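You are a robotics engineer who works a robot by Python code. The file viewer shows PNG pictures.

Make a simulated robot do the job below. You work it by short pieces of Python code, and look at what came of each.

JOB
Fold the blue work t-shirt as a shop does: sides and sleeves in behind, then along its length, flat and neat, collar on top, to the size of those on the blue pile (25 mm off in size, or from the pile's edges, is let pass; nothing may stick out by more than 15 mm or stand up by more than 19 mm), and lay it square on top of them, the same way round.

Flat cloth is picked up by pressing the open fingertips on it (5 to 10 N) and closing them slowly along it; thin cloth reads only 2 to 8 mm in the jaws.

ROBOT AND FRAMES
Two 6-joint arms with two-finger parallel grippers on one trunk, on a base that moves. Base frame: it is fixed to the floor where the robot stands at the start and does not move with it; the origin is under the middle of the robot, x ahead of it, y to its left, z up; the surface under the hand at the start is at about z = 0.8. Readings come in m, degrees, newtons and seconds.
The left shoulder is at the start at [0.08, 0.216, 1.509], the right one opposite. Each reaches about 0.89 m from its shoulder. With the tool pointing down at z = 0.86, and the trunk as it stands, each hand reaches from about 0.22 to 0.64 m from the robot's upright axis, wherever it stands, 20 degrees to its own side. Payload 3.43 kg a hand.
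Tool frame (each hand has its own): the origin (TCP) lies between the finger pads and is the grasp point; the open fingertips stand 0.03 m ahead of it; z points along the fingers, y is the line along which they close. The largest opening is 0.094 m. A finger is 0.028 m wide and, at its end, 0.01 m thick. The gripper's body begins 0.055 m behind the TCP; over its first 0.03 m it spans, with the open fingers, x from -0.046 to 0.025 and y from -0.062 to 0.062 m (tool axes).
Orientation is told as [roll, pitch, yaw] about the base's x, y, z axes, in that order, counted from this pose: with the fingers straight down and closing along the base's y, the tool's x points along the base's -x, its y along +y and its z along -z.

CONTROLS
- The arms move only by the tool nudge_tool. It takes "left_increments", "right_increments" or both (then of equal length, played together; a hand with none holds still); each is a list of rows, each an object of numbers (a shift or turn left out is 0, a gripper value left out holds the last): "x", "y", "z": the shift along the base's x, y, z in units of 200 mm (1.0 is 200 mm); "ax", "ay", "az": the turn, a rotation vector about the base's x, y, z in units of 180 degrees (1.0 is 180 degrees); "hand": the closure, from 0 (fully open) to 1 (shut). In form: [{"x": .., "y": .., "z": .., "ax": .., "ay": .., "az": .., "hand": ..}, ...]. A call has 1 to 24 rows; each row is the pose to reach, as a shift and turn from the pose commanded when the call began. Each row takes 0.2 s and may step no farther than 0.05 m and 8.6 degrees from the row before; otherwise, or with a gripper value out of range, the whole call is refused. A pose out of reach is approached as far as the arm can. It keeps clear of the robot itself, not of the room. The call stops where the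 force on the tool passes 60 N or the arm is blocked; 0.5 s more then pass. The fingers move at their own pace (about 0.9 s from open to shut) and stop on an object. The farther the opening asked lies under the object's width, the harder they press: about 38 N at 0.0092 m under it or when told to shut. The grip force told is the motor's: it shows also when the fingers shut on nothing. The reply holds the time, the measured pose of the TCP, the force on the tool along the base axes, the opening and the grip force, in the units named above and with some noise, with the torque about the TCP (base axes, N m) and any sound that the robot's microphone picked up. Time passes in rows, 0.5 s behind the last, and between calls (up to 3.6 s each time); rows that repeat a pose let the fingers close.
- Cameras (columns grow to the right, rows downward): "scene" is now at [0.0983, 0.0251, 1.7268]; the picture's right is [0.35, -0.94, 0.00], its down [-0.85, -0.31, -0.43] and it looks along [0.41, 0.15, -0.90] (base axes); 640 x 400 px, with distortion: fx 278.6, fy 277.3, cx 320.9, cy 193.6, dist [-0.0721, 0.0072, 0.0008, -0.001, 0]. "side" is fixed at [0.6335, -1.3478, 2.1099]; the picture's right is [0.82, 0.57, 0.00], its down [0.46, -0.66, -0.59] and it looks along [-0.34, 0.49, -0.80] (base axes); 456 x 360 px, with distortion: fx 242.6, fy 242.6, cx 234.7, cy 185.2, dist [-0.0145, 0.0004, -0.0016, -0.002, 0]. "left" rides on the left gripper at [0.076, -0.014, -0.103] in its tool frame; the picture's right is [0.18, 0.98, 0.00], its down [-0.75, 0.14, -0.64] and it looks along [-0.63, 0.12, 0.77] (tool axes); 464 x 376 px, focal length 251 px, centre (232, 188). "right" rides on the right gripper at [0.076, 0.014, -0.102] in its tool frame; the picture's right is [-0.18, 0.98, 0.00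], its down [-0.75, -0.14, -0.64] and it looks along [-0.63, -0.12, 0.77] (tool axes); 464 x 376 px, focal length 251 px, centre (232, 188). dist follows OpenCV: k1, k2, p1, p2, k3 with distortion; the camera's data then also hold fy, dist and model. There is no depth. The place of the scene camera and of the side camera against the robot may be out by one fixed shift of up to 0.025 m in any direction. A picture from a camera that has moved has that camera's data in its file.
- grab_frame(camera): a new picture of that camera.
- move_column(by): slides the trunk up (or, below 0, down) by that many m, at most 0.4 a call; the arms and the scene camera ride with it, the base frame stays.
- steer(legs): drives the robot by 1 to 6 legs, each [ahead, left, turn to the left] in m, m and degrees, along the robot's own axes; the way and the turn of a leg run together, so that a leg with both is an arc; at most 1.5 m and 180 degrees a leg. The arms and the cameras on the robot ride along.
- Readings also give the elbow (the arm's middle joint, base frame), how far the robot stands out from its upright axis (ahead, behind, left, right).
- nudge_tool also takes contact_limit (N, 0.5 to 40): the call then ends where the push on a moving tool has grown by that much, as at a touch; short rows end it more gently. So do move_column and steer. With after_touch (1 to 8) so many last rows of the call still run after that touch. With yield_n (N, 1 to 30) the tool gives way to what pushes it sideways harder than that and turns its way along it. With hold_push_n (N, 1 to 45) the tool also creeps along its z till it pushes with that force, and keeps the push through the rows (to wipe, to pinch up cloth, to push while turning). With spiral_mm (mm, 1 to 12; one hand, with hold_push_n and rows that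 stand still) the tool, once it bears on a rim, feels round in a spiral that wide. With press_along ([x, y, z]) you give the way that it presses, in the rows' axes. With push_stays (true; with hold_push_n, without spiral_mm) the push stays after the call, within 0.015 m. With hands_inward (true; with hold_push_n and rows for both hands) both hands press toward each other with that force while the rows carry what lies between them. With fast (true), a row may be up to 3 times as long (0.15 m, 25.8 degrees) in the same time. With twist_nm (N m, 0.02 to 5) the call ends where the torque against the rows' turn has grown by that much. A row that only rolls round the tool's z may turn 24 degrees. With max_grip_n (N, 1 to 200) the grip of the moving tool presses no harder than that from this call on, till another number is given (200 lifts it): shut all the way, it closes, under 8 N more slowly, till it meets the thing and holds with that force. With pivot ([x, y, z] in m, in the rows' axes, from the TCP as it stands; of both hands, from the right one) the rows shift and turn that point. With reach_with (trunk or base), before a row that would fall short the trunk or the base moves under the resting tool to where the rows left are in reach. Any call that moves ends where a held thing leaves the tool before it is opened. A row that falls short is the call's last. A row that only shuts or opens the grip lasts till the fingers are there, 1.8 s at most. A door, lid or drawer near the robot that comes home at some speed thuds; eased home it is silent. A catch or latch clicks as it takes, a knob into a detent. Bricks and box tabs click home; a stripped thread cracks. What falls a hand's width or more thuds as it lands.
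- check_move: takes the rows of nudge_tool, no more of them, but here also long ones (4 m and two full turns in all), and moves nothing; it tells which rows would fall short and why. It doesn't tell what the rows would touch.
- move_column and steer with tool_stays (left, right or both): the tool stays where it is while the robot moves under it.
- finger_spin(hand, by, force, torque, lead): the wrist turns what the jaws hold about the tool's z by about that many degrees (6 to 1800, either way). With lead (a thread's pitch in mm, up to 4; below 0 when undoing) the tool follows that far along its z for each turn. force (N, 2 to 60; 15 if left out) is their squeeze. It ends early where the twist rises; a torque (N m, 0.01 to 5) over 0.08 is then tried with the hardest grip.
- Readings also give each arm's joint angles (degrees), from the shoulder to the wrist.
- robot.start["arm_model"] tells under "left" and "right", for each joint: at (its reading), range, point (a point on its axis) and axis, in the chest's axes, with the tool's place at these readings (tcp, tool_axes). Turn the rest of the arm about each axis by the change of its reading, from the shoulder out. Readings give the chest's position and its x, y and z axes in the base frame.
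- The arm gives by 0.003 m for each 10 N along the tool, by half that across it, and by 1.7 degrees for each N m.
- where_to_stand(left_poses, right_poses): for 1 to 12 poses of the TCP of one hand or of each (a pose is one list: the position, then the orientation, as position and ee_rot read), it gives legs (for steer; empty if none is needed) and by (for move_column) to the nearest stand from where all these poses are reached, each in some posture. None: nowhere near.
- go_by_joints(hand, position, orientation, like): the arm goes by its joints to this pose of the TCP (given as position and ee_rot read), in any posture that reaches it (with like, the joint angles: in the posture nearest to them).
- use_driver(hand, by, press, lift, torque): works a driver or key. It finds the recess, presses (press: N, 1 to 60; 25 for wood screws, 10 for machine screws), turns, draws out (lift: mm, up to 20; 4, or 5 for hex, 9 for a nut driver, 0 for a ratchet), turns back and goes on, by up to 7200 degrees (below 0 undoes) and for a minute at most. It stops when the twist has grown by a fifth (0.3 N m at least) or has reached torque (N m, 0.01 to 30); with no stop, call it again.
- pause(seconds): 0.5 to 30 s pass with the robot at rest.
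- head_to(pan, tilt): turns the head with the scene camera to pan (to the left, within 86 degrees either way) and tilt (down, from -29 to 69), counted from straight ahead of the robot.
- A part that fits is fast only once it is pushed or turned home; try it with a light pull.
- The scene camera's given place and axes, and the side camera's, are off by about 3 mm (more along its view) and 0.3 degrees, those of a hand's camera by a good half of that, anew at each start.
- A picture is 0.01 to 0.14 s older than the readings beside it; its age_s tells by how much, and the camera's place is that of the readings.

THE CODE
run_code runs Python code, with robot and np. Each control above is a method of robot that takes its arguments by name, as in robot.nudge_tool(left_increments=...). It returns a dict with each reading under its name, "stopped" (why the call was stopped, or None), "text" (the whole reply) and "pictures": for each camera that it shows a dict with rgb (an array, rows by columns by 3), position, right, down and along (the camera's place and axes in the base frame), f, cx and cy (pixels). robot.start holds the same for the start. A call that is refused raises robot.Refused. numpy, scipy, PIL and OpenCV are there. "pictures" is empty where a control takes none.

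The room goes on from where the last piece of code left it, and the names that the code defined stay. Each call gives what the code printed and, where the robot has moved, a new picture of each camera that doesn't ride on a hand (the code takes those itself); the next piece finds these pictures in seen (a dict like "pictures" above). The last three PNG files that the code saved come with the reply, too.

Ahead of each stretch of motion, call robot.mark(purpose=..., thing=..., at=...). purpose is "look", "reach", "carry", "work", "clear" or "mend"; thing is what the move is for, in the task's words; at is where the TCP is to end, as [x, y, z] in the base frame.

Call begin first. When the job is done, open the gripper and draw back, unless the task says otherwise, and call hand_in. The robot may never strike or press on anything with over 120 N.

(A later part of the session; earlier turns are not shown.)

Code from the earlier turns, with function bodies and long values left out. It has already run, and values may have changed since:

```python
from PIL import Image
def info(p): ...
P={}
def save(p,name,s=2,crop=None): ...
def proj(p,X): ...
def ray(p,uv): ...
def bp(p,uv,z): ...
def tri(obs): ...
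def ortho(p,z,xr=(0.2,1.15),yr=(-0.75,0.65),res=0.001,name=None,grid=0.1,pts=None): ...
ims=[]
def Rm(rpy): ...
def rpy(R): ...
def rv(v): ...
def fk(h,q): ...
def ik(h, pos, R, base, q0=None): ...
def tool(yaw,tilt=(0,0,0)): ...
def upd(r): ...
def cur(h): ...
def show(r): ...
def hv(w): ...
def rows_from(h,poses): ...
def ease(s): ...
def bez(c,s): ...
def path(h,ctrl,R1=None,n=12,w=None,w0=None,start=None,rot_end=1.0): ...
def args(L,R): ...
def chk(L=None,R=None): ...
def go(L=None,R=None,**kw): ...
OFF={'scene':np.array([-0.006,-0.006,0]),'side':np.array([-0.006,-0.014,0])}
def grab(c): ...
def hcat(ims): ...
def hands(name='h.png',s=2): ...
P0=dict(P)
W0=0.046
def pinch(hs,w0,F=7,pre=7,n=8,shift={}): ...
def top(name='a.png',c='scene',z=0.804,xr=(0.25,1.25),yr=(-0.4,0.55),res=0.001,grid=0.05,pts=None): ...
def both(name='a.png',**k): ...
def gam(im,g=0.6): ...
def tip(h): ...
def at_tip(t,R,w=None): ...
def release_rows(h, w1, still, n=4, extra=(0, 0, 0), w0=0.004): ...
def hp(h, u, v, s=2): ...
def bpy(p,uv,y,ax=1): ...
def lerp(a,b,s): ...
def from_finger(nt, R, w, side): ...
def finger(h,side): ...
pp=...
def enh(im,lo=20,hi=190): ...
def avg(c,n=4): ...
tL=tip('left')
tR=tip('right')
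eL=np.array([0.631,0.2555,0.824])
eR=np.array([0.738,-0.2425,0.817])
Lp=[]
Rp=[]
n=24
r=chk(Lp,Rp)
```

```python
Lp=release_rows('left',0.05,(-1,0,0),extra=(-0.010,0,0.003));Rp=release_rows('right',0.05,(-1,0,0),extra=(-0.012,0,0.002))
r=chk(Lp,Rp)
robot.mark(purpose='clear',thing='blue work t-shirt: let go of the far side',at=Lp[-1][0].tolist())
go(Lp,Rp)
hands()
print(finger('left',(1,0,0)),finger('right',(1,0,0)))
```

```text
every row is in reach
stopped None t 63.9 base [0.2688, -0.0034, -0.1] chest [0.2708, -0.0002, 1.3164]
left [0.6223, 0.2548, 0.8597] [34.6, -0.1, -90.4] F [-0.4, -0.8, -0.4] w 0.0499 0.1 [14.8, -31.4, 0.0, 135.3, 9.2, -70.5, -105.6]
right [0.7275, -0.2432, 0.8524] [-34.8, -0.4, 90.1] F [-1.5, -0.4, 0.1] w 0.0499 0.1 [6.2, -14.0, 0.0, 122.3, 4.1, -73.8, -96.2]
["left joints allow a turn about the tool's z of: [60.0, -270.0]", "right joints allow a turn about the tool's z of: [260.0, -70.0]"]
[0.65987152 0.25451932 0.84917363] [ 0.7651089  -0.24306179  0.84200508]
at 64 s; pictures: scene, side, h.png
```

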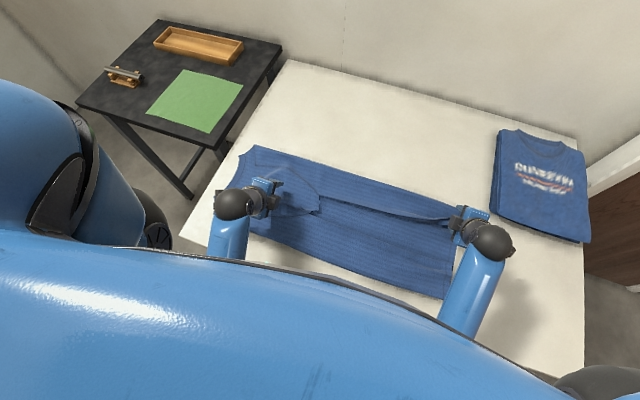

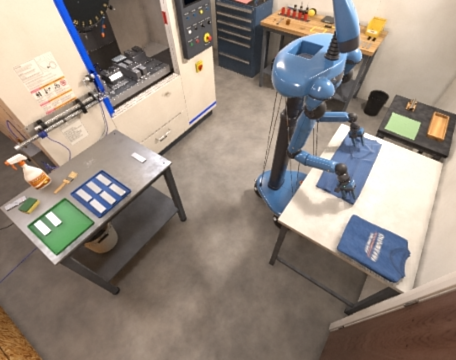

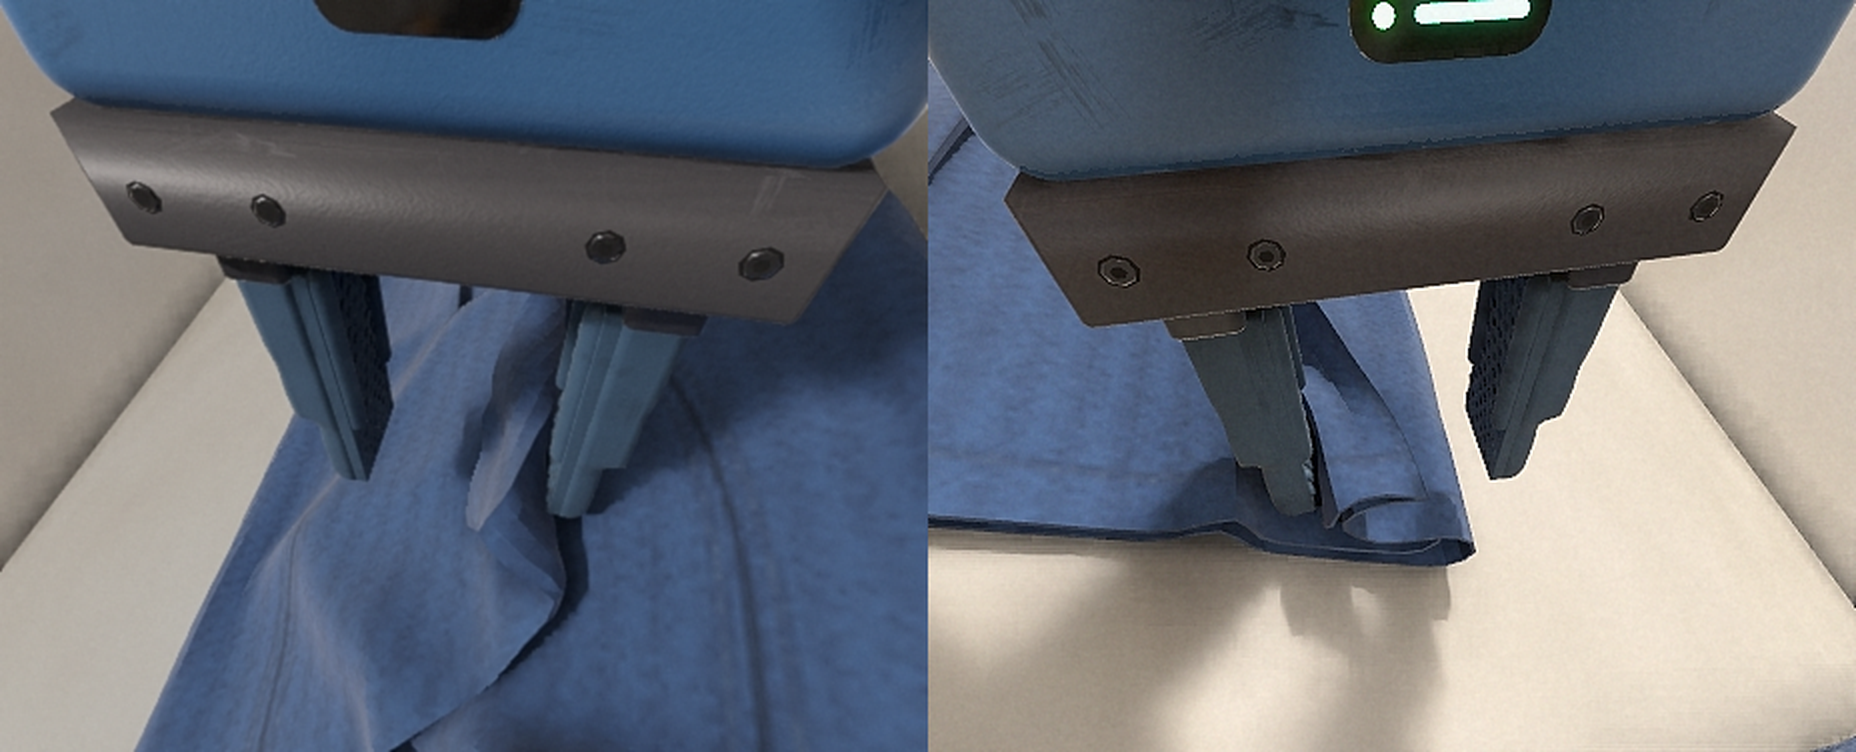

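```python
for nm,(u,v) in dict(free=(1428,497),crease=(1330,527),base=(1375,540),ripple=(1222,521),fold=(1474,551),flat=(1000,518),bottom=(1300,556)).items():
    print(nm,bpy(P['right'],hp('right',u,v),-0.263).round(3))
for nm,(u,v),y in [('tip',(472,527),0.268),('edge2',(500,370),0.22),('corner',(562,597),0.29)]:
    print(nm,bpy(P['left'],hp('left',u,v),y).round(3))
save(hcat([gam(P['left']['rgb'][::-1,::-1])[130:376,130:330],gam(P['right']['rgb'][::-1,::-1])[130:376,100:300]]),'a.png',4)
```

```text
free [ 0.74  -0.263  0.843]
crease [ 0.724 -0.263  0.822]
base [ 0.741 -0.263  0.817]
ripple [ 0.696 -0.263  0.819]
fold [ 0.781 -0.263  0.816]
flat [ 0.654 -0.263  0.811]
bottom [ 0.724 -0.263  0.804]
tip [0.645 0.268 0.818]
edge2 [0.633 0.22  0.834]
corner [0.613 0.29  0.82 ]
at 64 s; pictures: a.png
```

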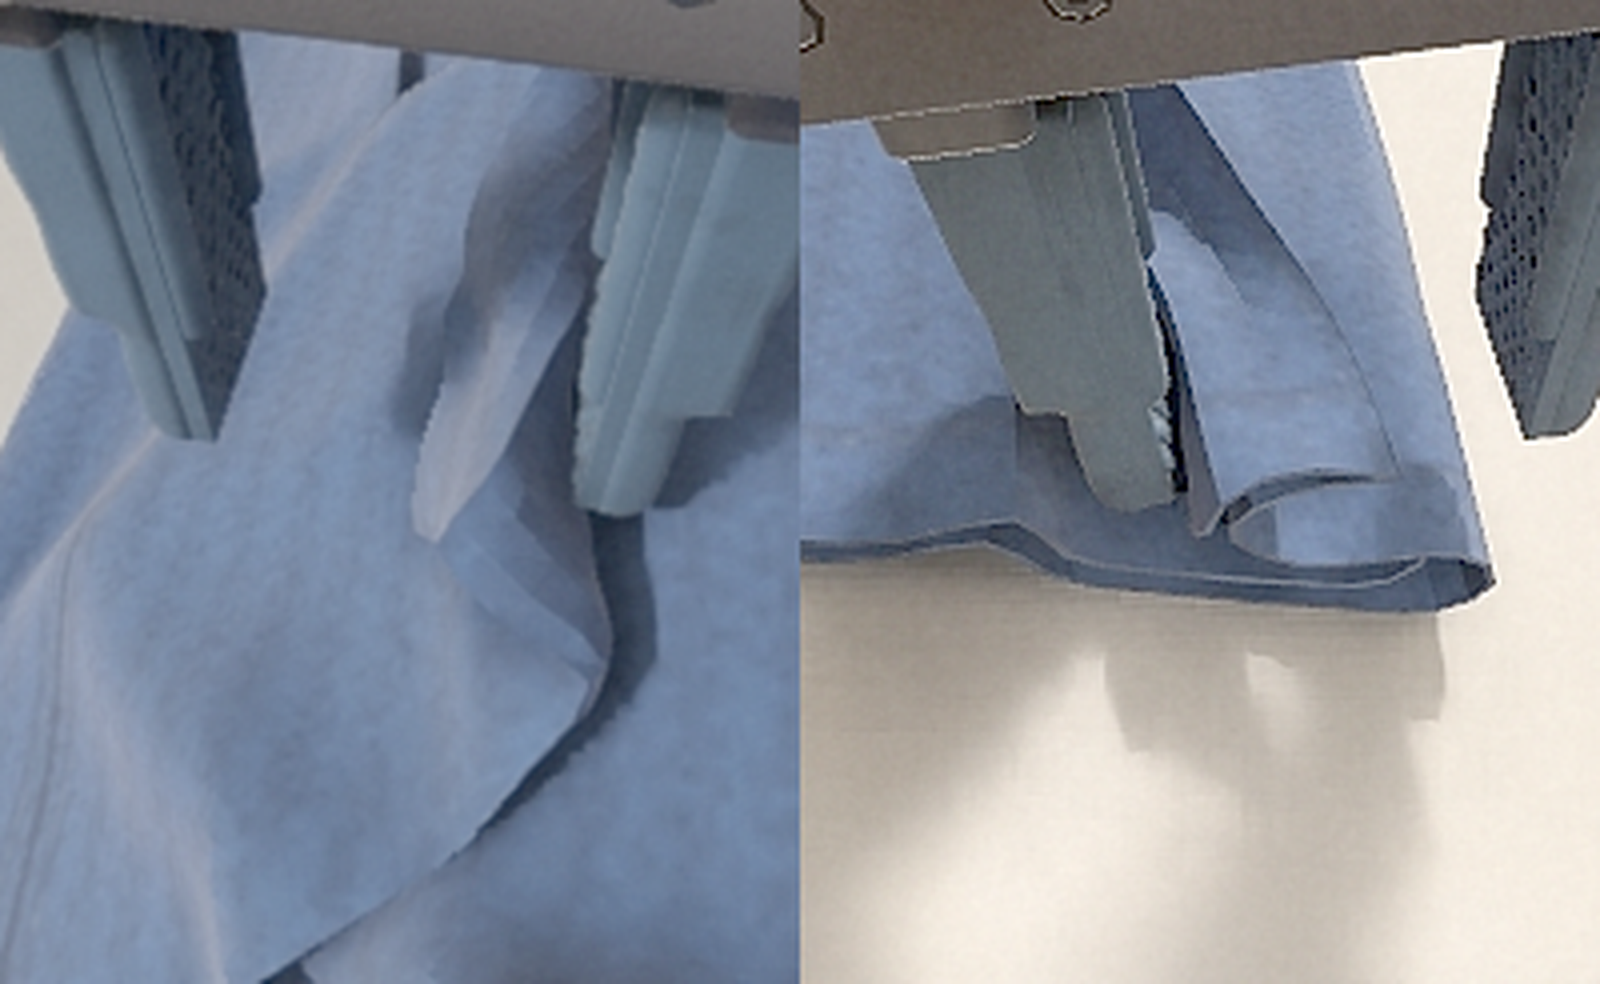

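```python
plans={}
for h,yaw,T,a,b in (('left',-90,-35,(0.664,0.257,0.826),(0.548,0.260,0.822)),
                    ('right',90,-35,(0.762,-0.243,0.824),(0.668,-0.243,0.819))):
    n0=finger(h,(1,0,0));out=[]
    for i in range(1,6):
        s=i/5;out.append(from_finger(lerp(n0,a,s**1.4),tool(yaw,(0,T*(1-s),0)),0.05,(1,0,0)))
    for i in range(1,9):
        s=i/8;out.append(from_finger(lerp(a,b,s),tool(yaw),0.05,(1,0,0)))
    plans[h]=out
r=chk(plans['left'],plans['right'])
if 'fall short' not in r['text']:
    robot.mark(purpose='work',thing='blue work t-shirt: smooth the edge of the far side',at=plans['left'][-1][0].tolist())
    go(plans['left'],plans['right'])
    hands();both(xr=(0.35,1.05))
```

```text
every row is in reach
stopped None t 67.3 base [0.2688, -0.0034, -0.1] chest [0.2701, -0.0003, 1.3164]
left [0.5225, 0.2597, 0.8527] [0.3, 0.1, -90.1] F [-0.6, 0.4, -0.2] w 0.0499 0.0 [14.6, -27.2, 0.0, 138.4, 0.0, -110.9, -104.5]
right [0.6432, -0.2428, 0.8492] [-0.2, 0.2, 90.0] F [-0.6, -0.2, -1.4] w 0.0499 0.1 [5.0, -7.3, 0.0, 122.5, -0.2, -115.0, -95.2]
["left joints allow a turn about the tool's z of: [60.0, -270.0]", "right joints allow a turn about the tool's z of: [260.0, -70.0]"]
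at 67 s; pictures: scene, side, h.png, a.png
```

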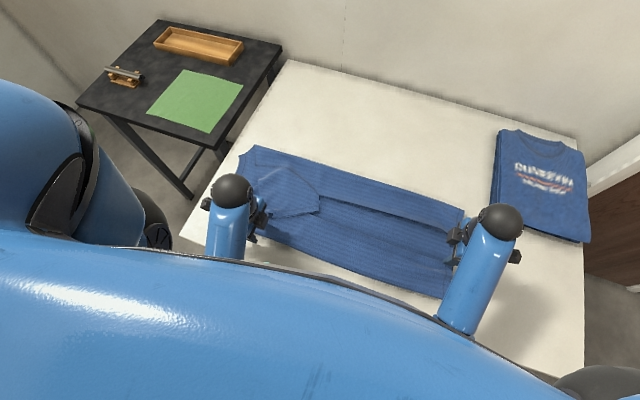

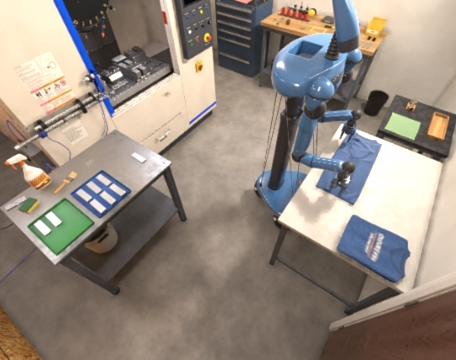

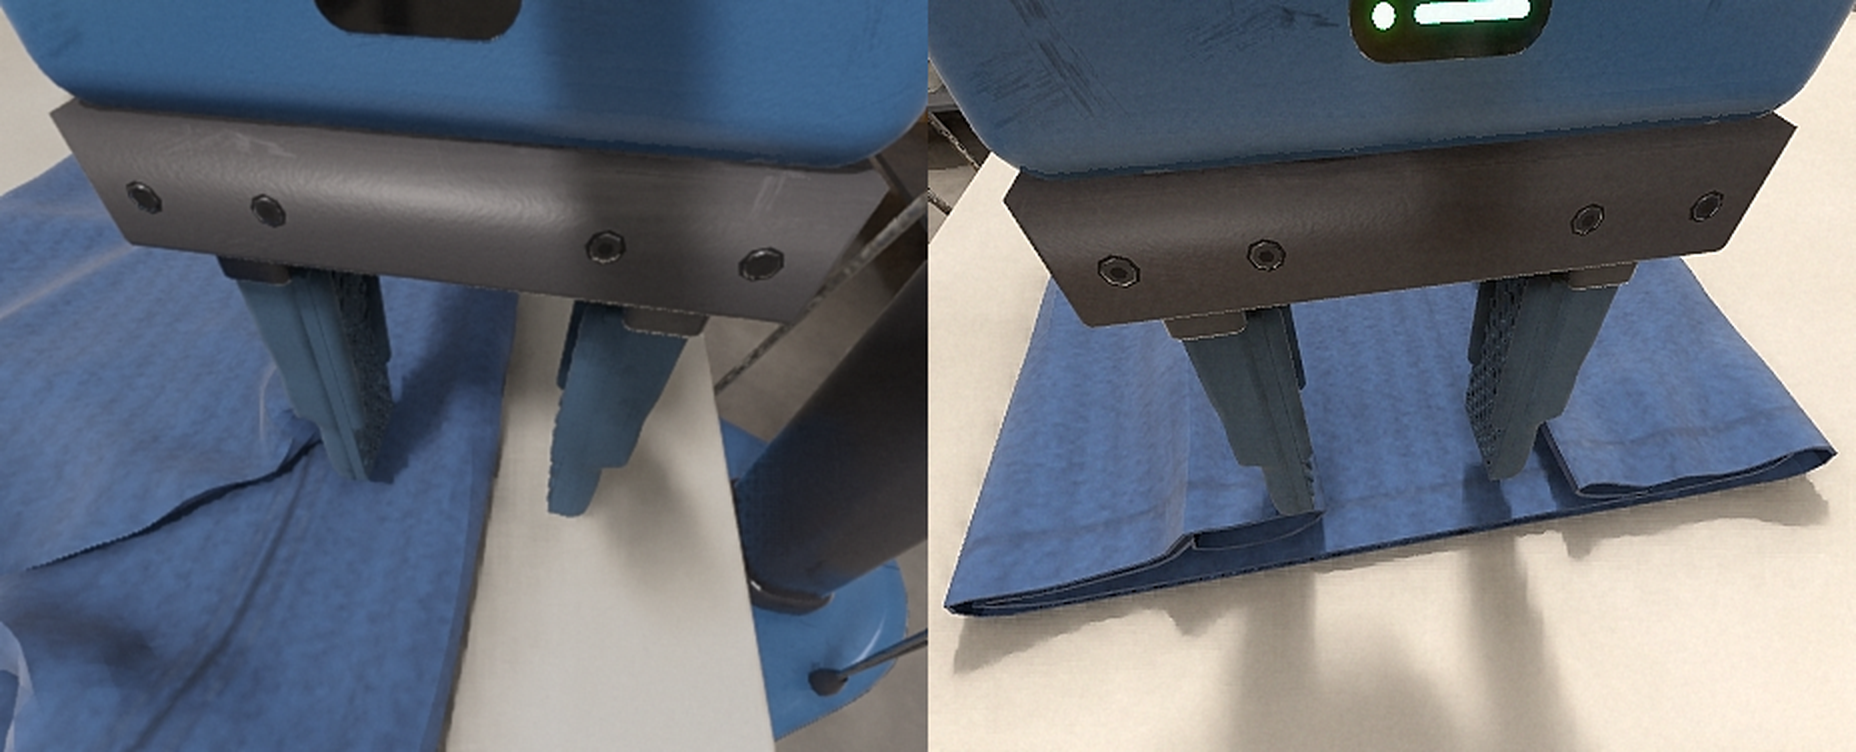

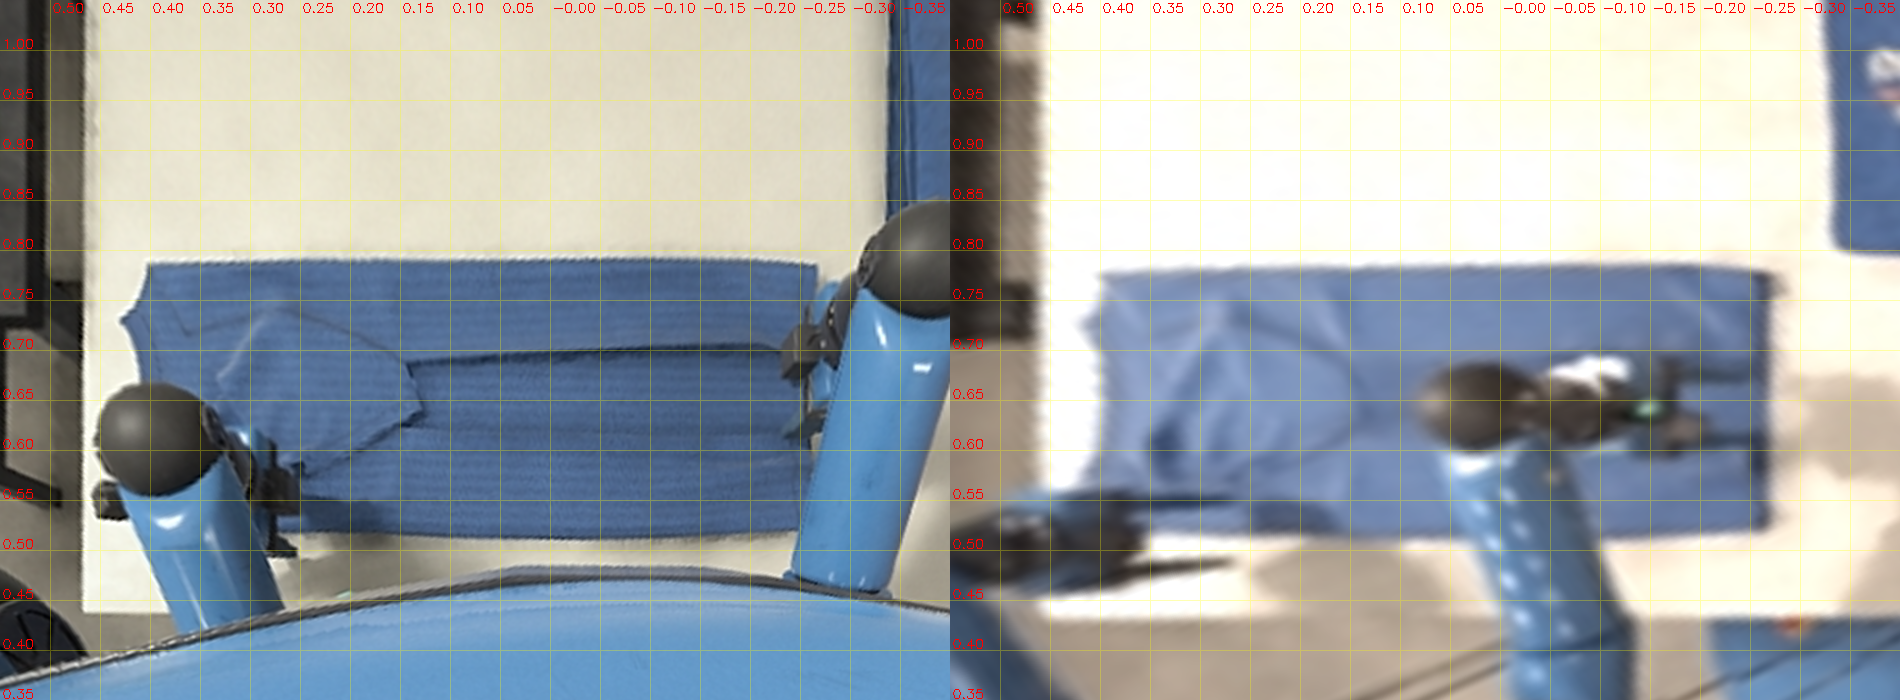

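```python
def z2(u,v,s,x0,y0): return (x0+(u+.5)/s-.5,y0+(v+.5)/s-.5)
print('corner',tri([(s_:=P0['scene'],(0,0)),(P0['side'],(0,0))])[0] is None)
```

```text
corner False
at 67 s; pictures: none, as the robot has not moved
```

```python
sc=avg('scene');sd2=avg('side');lf=avg('left')
save(enh(lf['rgb'][::-1,::-1],20,170),'a.png',4,(0,150,280,376))
save(enh(sd2['rgb'],60,220),'b.png',12,(310,115,395,215))
save(sc['rgb'],'c.png',8,(475,115,605,255))
```

```text
at 67 s; pictures: a.png, b.png, c.png
```

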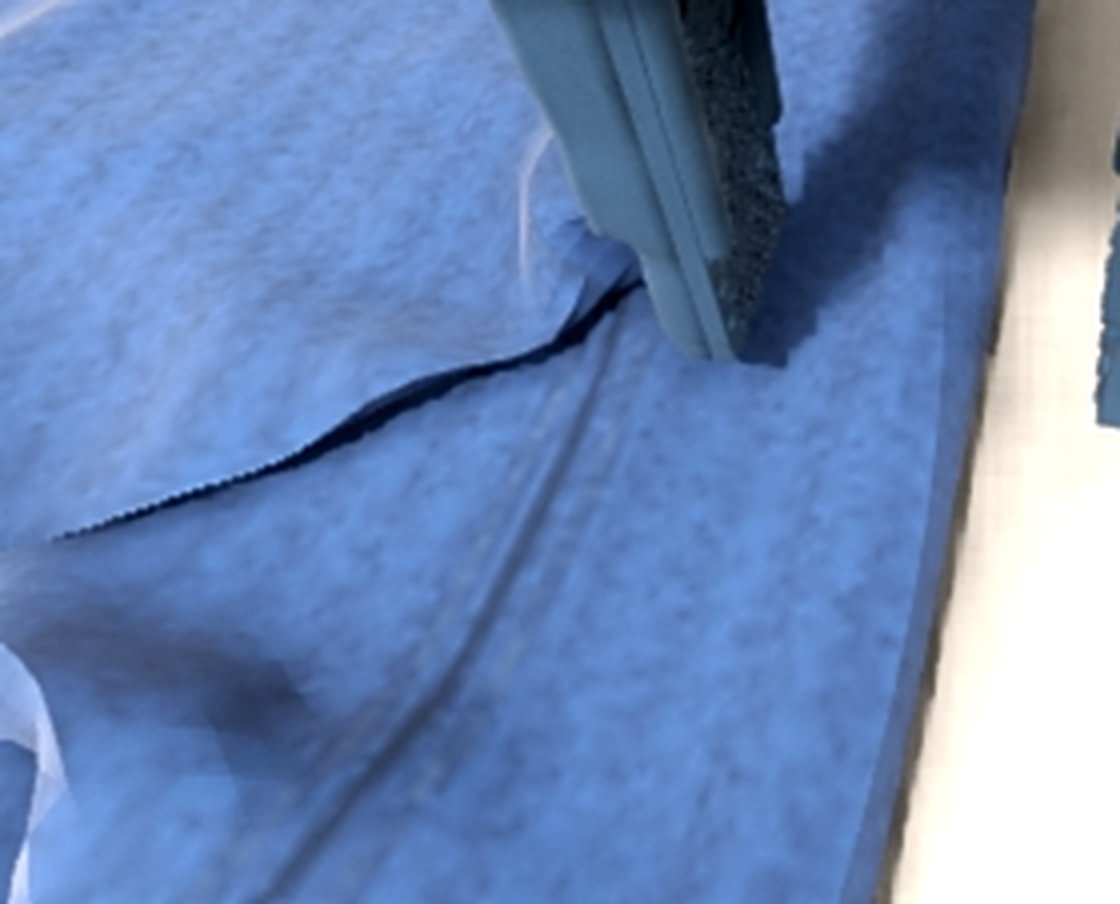

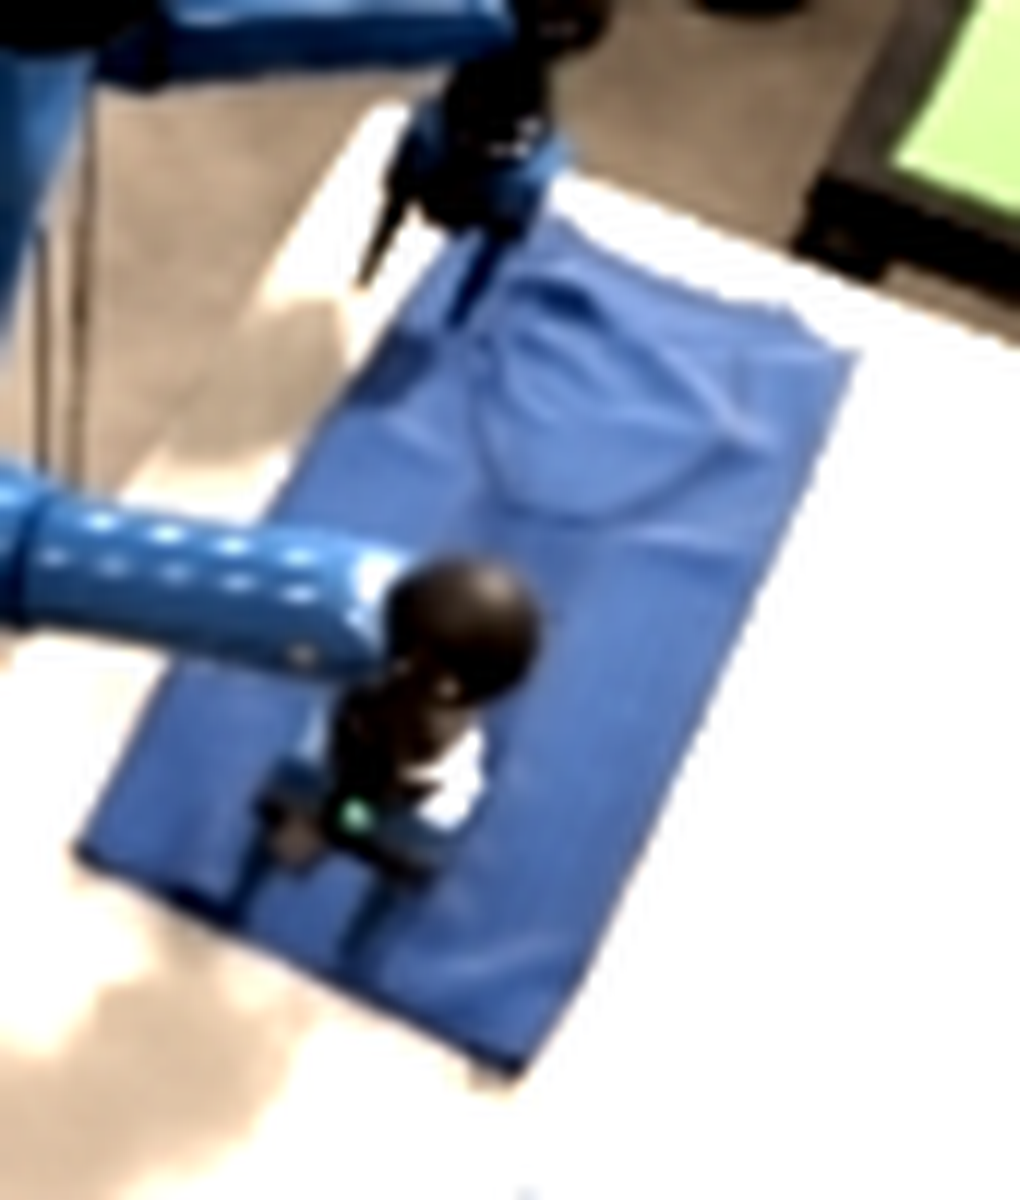

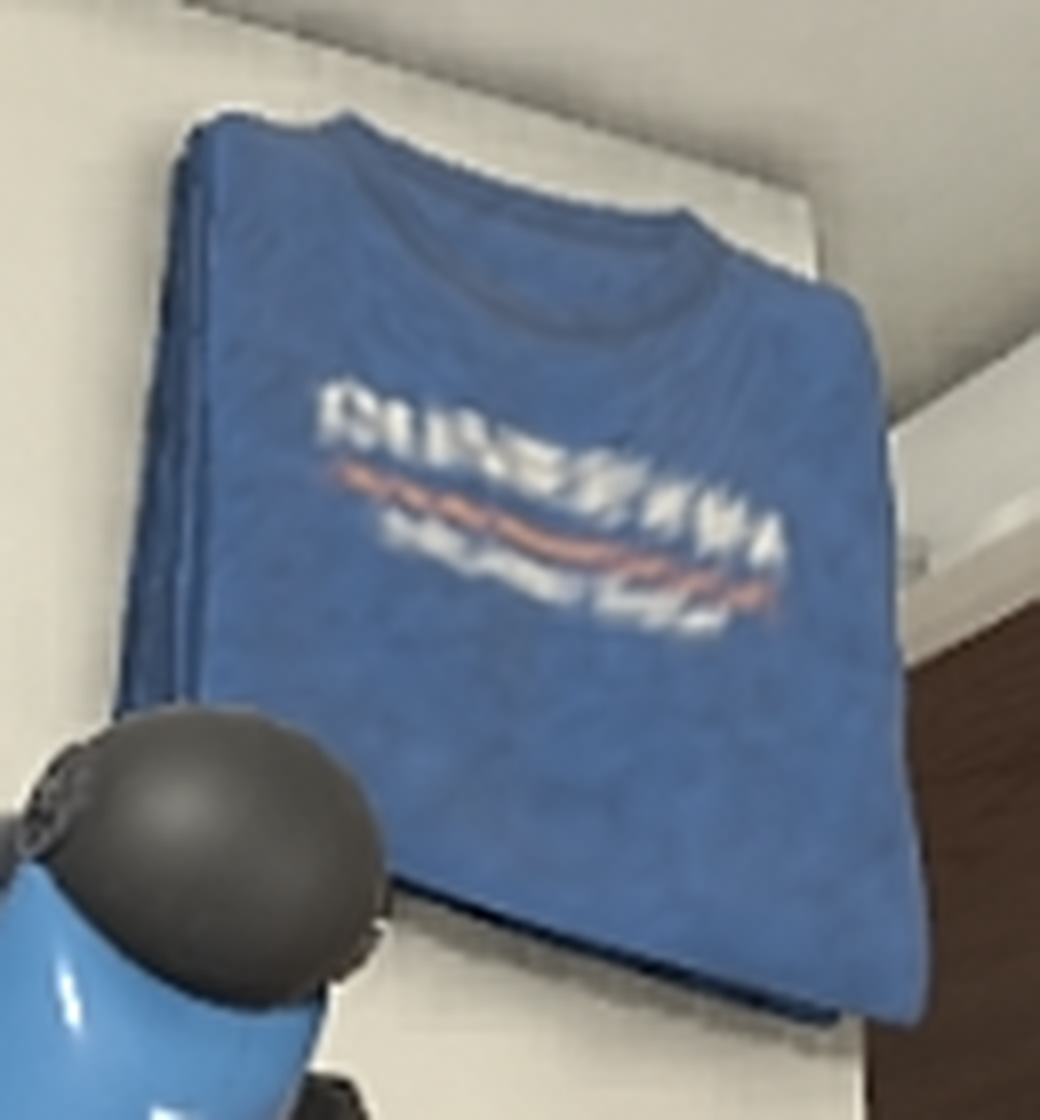

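```python
def rot(uv): return (463-uv[0],375-uv[1])
ap_l=rot(z2(15,655,4,0,150))
for z in (0.81,0.82,0.83,0.84,0.85): 
    X=bp(lf,ap_l,z);print(z,X.round(3),'side zoom',((proj(sd2,X)-[310,115]+.5)*12).round())
# earlier scene picture (chest 1.454, before the 21 mm slide)
for z in (0.81,0.82,0.83,0.84): print('scene',z,(bp(s,z2(350,478,9,215,165),z)+[0.02,0,0]).round(3))
S0=dict(P0['scene']);S0['position']=S0['position']+OFF['scene']
# pile points: (first scene picture zoom 4), (present scene zoom 8)
pp={'neckL':((978,286),(348,110)),'neckR':((1107,321),(688,207)),'nearR':((1178,608),(920,1025)),'redL':((966,415),(338,470)),'redR':((1133,460),(775,598)),'farR':((1172,352),(850,295)),'farL':((922,289),(215,118))}
for k,(a,b) in pp.items():
    X,e=tri([(S0,z2(*a,4,250,40)),(sc,z2(*b,8,475,115))]);print(k,X.round(3),e)
ims=[ortho(p,0.845,xr=(0.72,1.22),yr=(-0.68,-0.24),res=0.0008,grid=0.05) for p in (S0,sc,sd2)]
Image.fromarray(hcat(ims)).save('a.png')
```

```text
0.81 [0.635 0.325 0.81 ] side zoom [613. 324.]
0.82 [0.627 0.326 0.82 ] side zoom [606. 306.]
0.83 [0.618 0.326 0.83 ] side zoom [600. 288.]
0.84 [0.609 0.327 0.84 ] side zoom [593. 271.]
0.85 [0.6   0.328 0.85 ] side zoom [586. 253.]
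Traceback (most recent call last):
  File "code29", line 7, in <module>
    for z in (0.81,0.82,0.83,0.84): print('scene',z,(bp(s,z2(350,478,9,215,165),z)+[0.02,0,0]).round(3))
                                                     ~~^^^^^^^^^^^^^^^^^^^^^^^^^^^
  File "code2", line 17, in bp
    d=ray(p,uv); return p['position']+d*(z-p['position'][2])/d[2]
  File "code2", line 12, in ray
    K=np.array([[p['f'],0,p['cx']],[0,p.get('fy',p['f']),p['cy']],[0,0,1.]])
                 ~^^^^^
TypeError: 'float' object is not subscriptable
at 67 s; pictures: none, as the robot has not moved
```

```python
S0=dict(P0['scene']);S0['position']=S0['position']+OFF['scene']
pp={'neckL':((978,286),(348,110)),'neckR':((1107,321),(688,207)),'nearR':((1178,608),(920,1025)),'redL':((966,415),(338,470)),'redR':((1133,460),(775,598)),'farR':((1172,352),(850,295)),'farL':((922,289),(215,118))}
for k,(a,b) in pp.items():
    X,e=tri([(S0,z2(*a,4,250,40)),(sc,z2(*b,8,475,115))]);print(k,X.round(3),e)
ims=[ortho(p,0.845,xr=(0.72,1.22),yr=(-0.68,-0.24),res=0.0008,grid=0.05) for p in (S0,sc,sd2)]
Image.fromarray(hcat(ims)).save('a.png')
```

```text
neckL [ 1.165 -0.414  0.804] [array([-0.1,  0.1]), array([ 0.1, -0.1])]
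neckR [ 1.147 -0.548  0.825] [array([-0.1,  0.1]), array([ 0.1, -0.1])]
nearR [ 0.798 -0.62   0.829] [array([-0.2,  0.1]), array([ 0.3, -0.1])]
redL [ 0.962 -0.407  0.818] [array([-0.1,  0. ]), array([ 0.1, -0.1])]
redR [ 0.962 -0.576  0.825] [array([-0.3,  0.2]), array([ 0.4, -0.3])]
farR [ 1.134 -0.623  0.819] [array([-0.3,  0.3]), array([ 0.4, -0.4])]
farL [ 1.114 -0.345  0.825] [array([ 0.1, -0.1]), array([-0.2,  0.2])]
at 67 s; pictures: a.png
```

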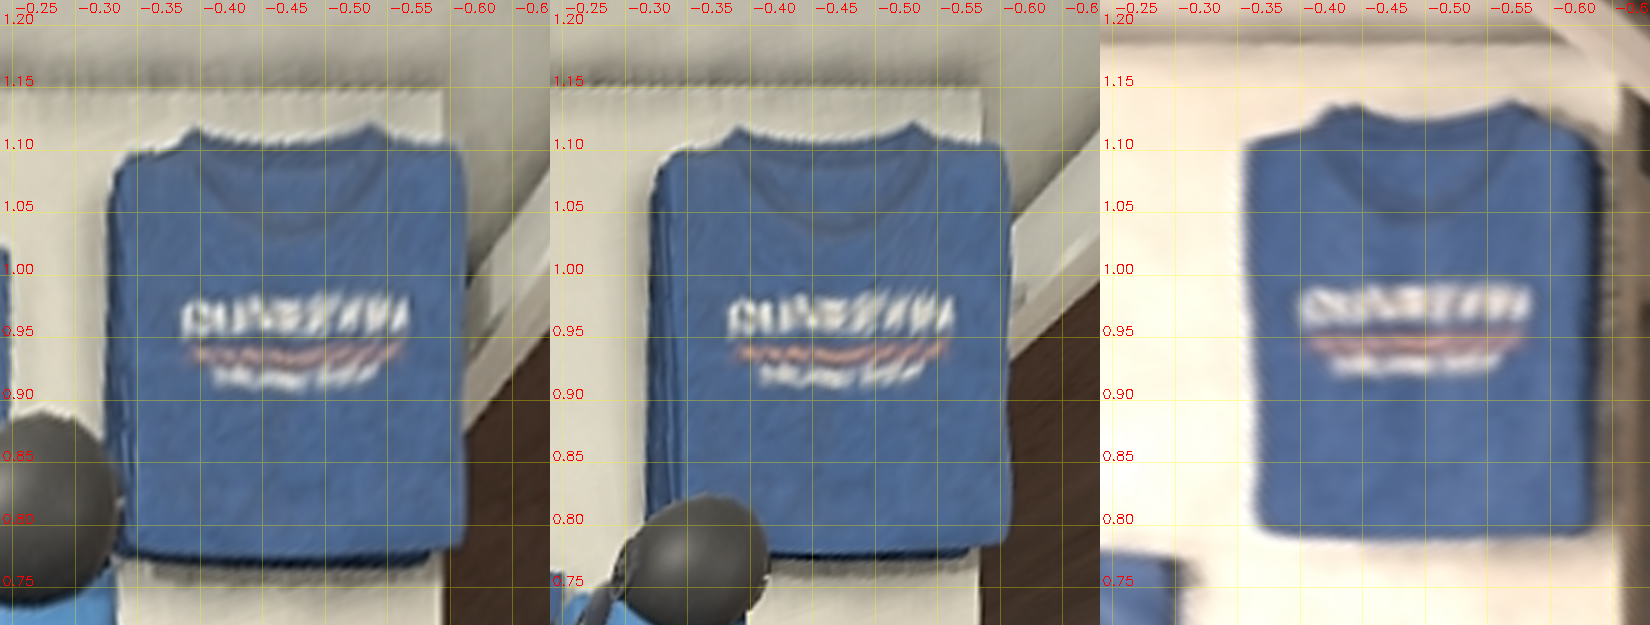

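```python
g=np.array([0.597,0.305,0.888])
Lp=path('left',[cur('left')[0]+[0.01,0.01,0.04],g],tool(-90,(0,-12,0)),n=6,w=0.05)
r=chk(Lp,None)
if 'fall short' not in r['text']:
    robot.mark(purpose='reach',thing='blue work t-shirt: wave in the near sleeve',at=g.tolist())
    go(Lp,None)
    lf2=avg('left');save(enh(lf2['rgb'][::-1,::-1],20,170),'a.png',3)
```

```text
every row is in reach
stopped None t 69.0 base [0.2688, -0.0034, -0.1] chest [0.2706, -0.0001, 1.3164]
left [0.5979, 0.3057, 0.8871] [11.8, -0.1, -90.1] F [-0.1, -0.9, 1.0] w 0.0499 0.1 [24.0, -16.6, 0.0, 137.1, 5.2, -109.7, -111.8]
right [0.6436, -0.2429, 0.849] [-0.2, 0.2, 90.0] F [-0.8, -0.5, -1.6] w 0.0499 0.1 [5.1, -7.3, 0.0, 122.5, -0.2, -115.0, -95.2]
["left joints allow a turn about the tool's z of: [60.0, -280.0]"]
at 69 s; pictures: scene, side, a.png
```

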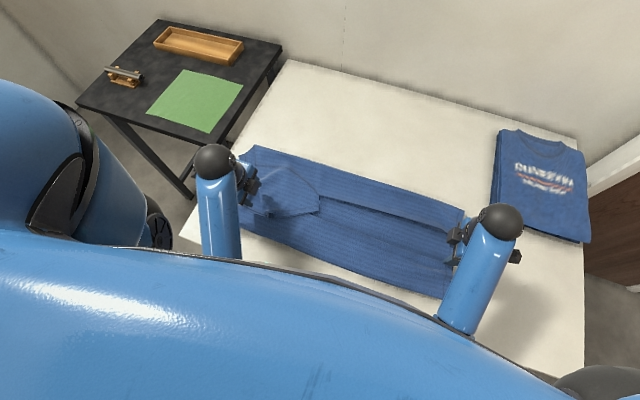

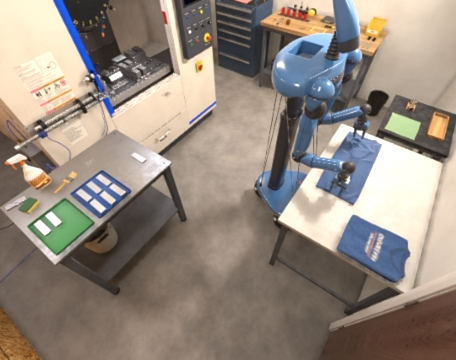

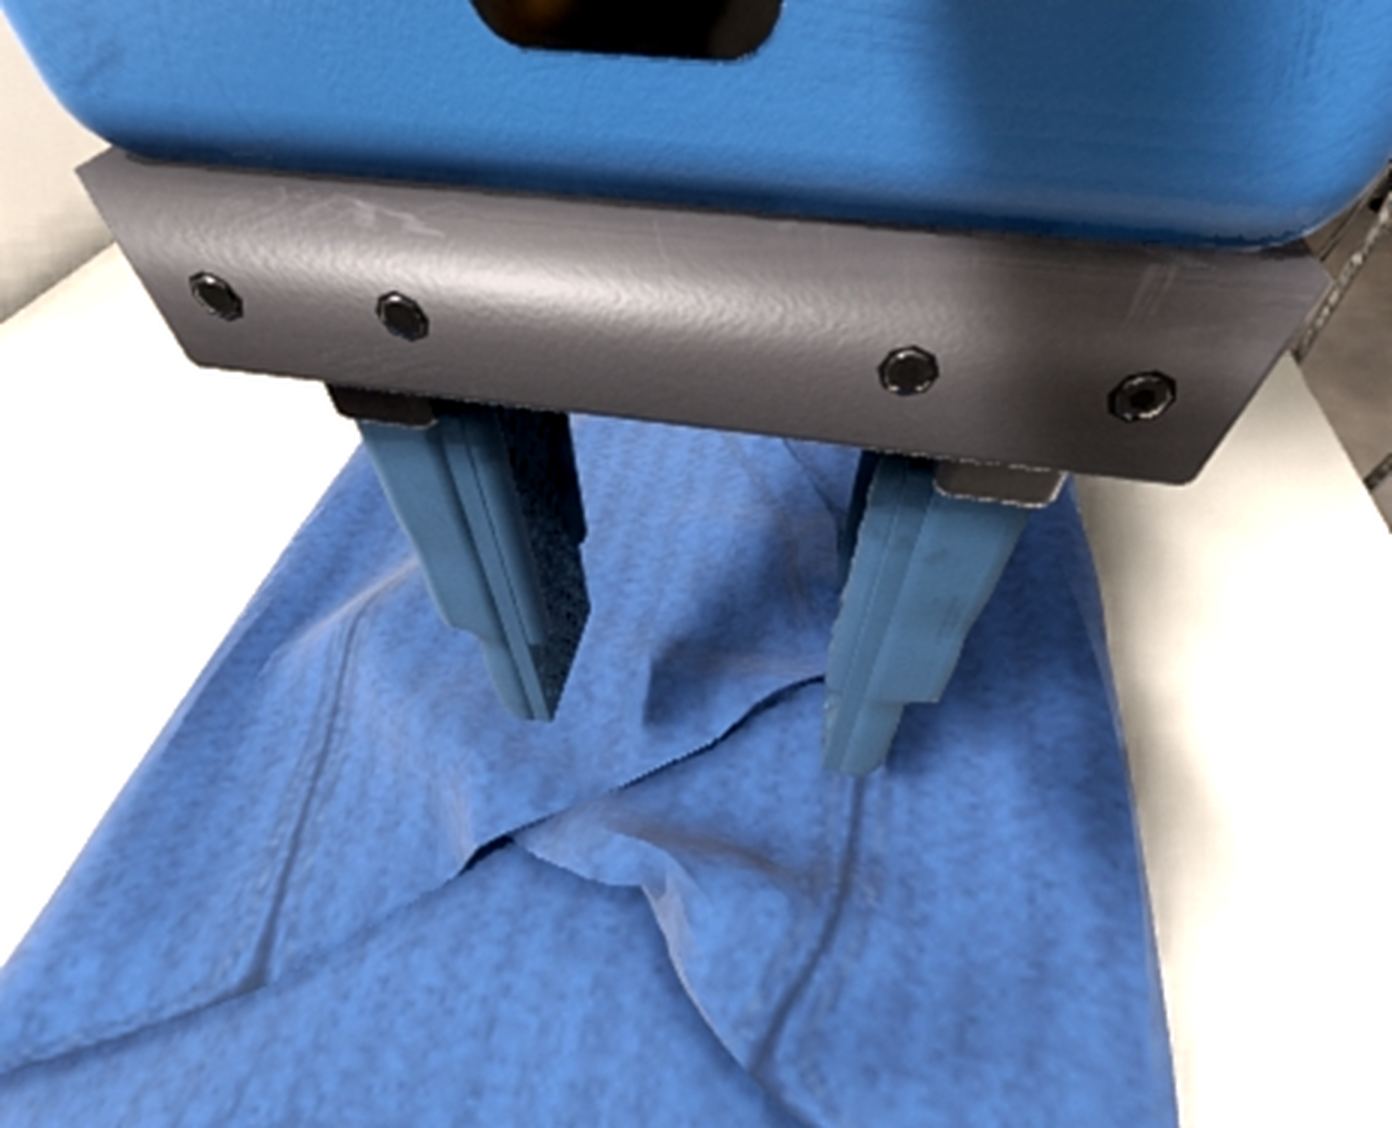

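```python
for k,(a,b) in {'corner':((33,748),(643,886)),'apex':((38,685),(668,858)),'cross':((45,540),(612,793)),'sleeve edge':((555,345),(822,680))}.items():
    X,e=tri([(lf,rot(z2(*a,4,0,150))),(lf2,rot(z2(*b,3,0,0)))]);print(k,X.round(3),e)
ims=[ortho(p,0.815,xr=(0.5,0.8),yr=(0.15,0.45),res=0.0004,grid=0.02) for p in (lf,lf2)]
Image.fromarray(hcat(ims)).save('a.png')
```

```text
corner [0.619 0.333 0.818] [array([0.2, 1.9]), array([-0.5, -1.4])]
apex [0.612 0.329 0.83 ] [array([-0.1, -1.9]), array([0.4, 1.2])]
cross [0.632 0.313 0.821] [array([-0. , -0.7]), array([0.1, 0.5])]
sleeve edge [0.587 0.265 0.802] [array([-0.2, -1.5]), array([0.4, 1.2])]
at 69 s; pictures: a.png
```

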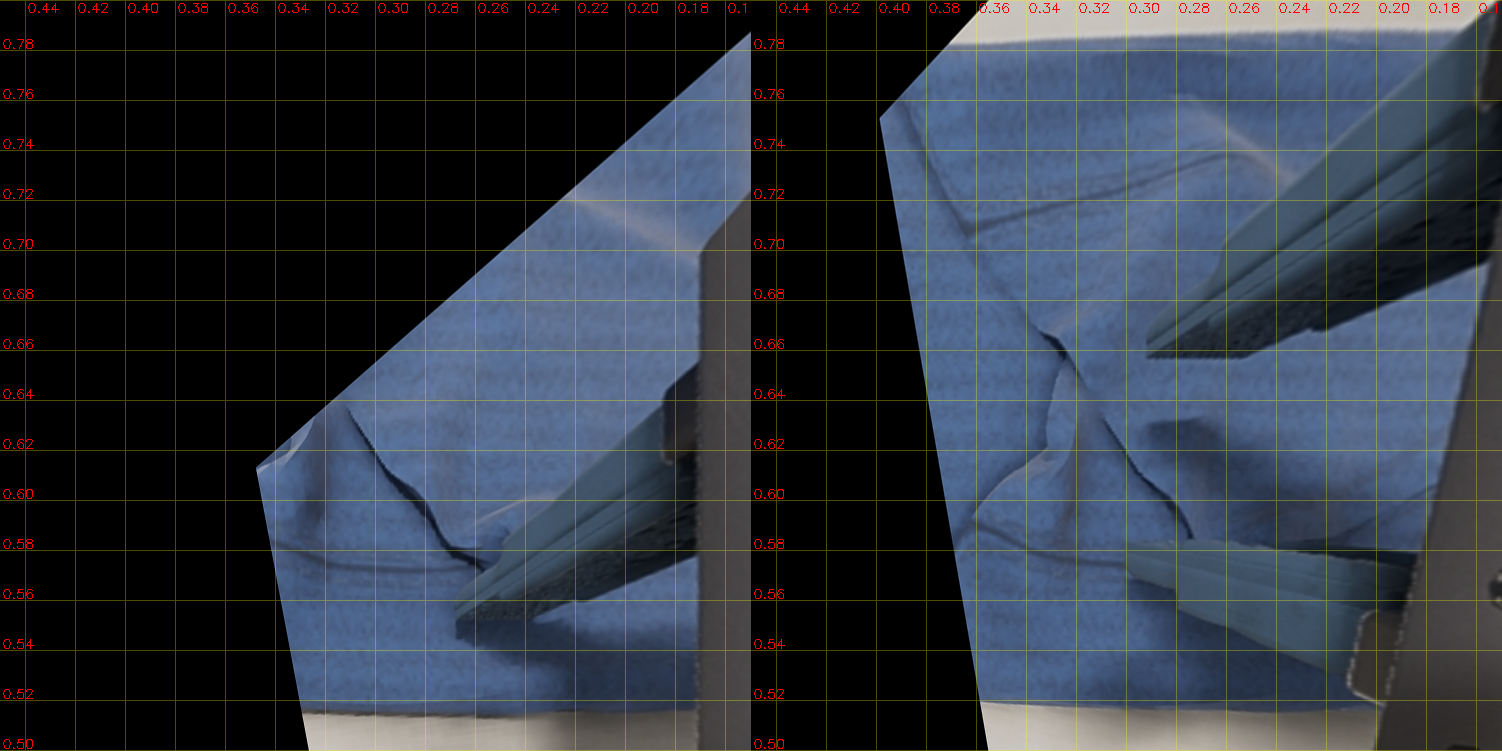

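```python
a0=np.array([0.611,0.318,0.8445]);a1=np.array([0.614,0.362,0.8425])
Lp=path('left',[a0+[0,-0.003,0.025],a0],tool(-90,(0,-1,0)),n=6,w=0.016)
Lp+=[(lerp(a0,a1,i/5),tool(-90,(0,-1,0)),0.016) for i in range(1,6)]
Lp+=path('left',[a1+[0.0,0.012,0.03],np.array([0.615,0.335,0.888])],tool(-90,(0,-12,0)),n=4,w=W0,w0=0.016,start=(a1,tool(-90,(0,-1,0))))
r=chk(Lp,None)
if 'fall short' not in r['text']:
    robot.mark(purpose='work',thing='blue work t-shirt: smooth the wave in the near sleeve',at=a1.tolist())
    go(Lp,None)
    lf3=avg('left');save(enh(lf3['rgb'][::-1,::-1],20,170),'a.png',3)
    sd3=avg('side');save(enh(sd3['rgb'],60,220),'b.png',12,(310,115,395,215))
```

```text
every row is in reach
stopped None t 72.4 base [0.2688, -0.0034, -0.1] chest [0.2705, -0.0003, 1.3164]
left [0.6146, 0.3342, 0.8886] [12.1, 0.0, -89.6] F [-0.1, -0.9, 0.2] w 0.0458 0.1 [28.3, -12.0, 0.0, 133.6, 6.0, -110.7, -115.2]
right [0.6436, -0.2431, 0.849] [-0.2, 0.2, 90.0] F [-0.7, -0.4, -1.5] w 0.0499 0.0 [5.1, -7.3, 0.0, 122.5, -0.2, -115.0, -95.3]
["left joints allow a turn about the tool's z of: [50.0, -280.0]"]
at 72 s; pictures: scene, side, a.png, b.png
```

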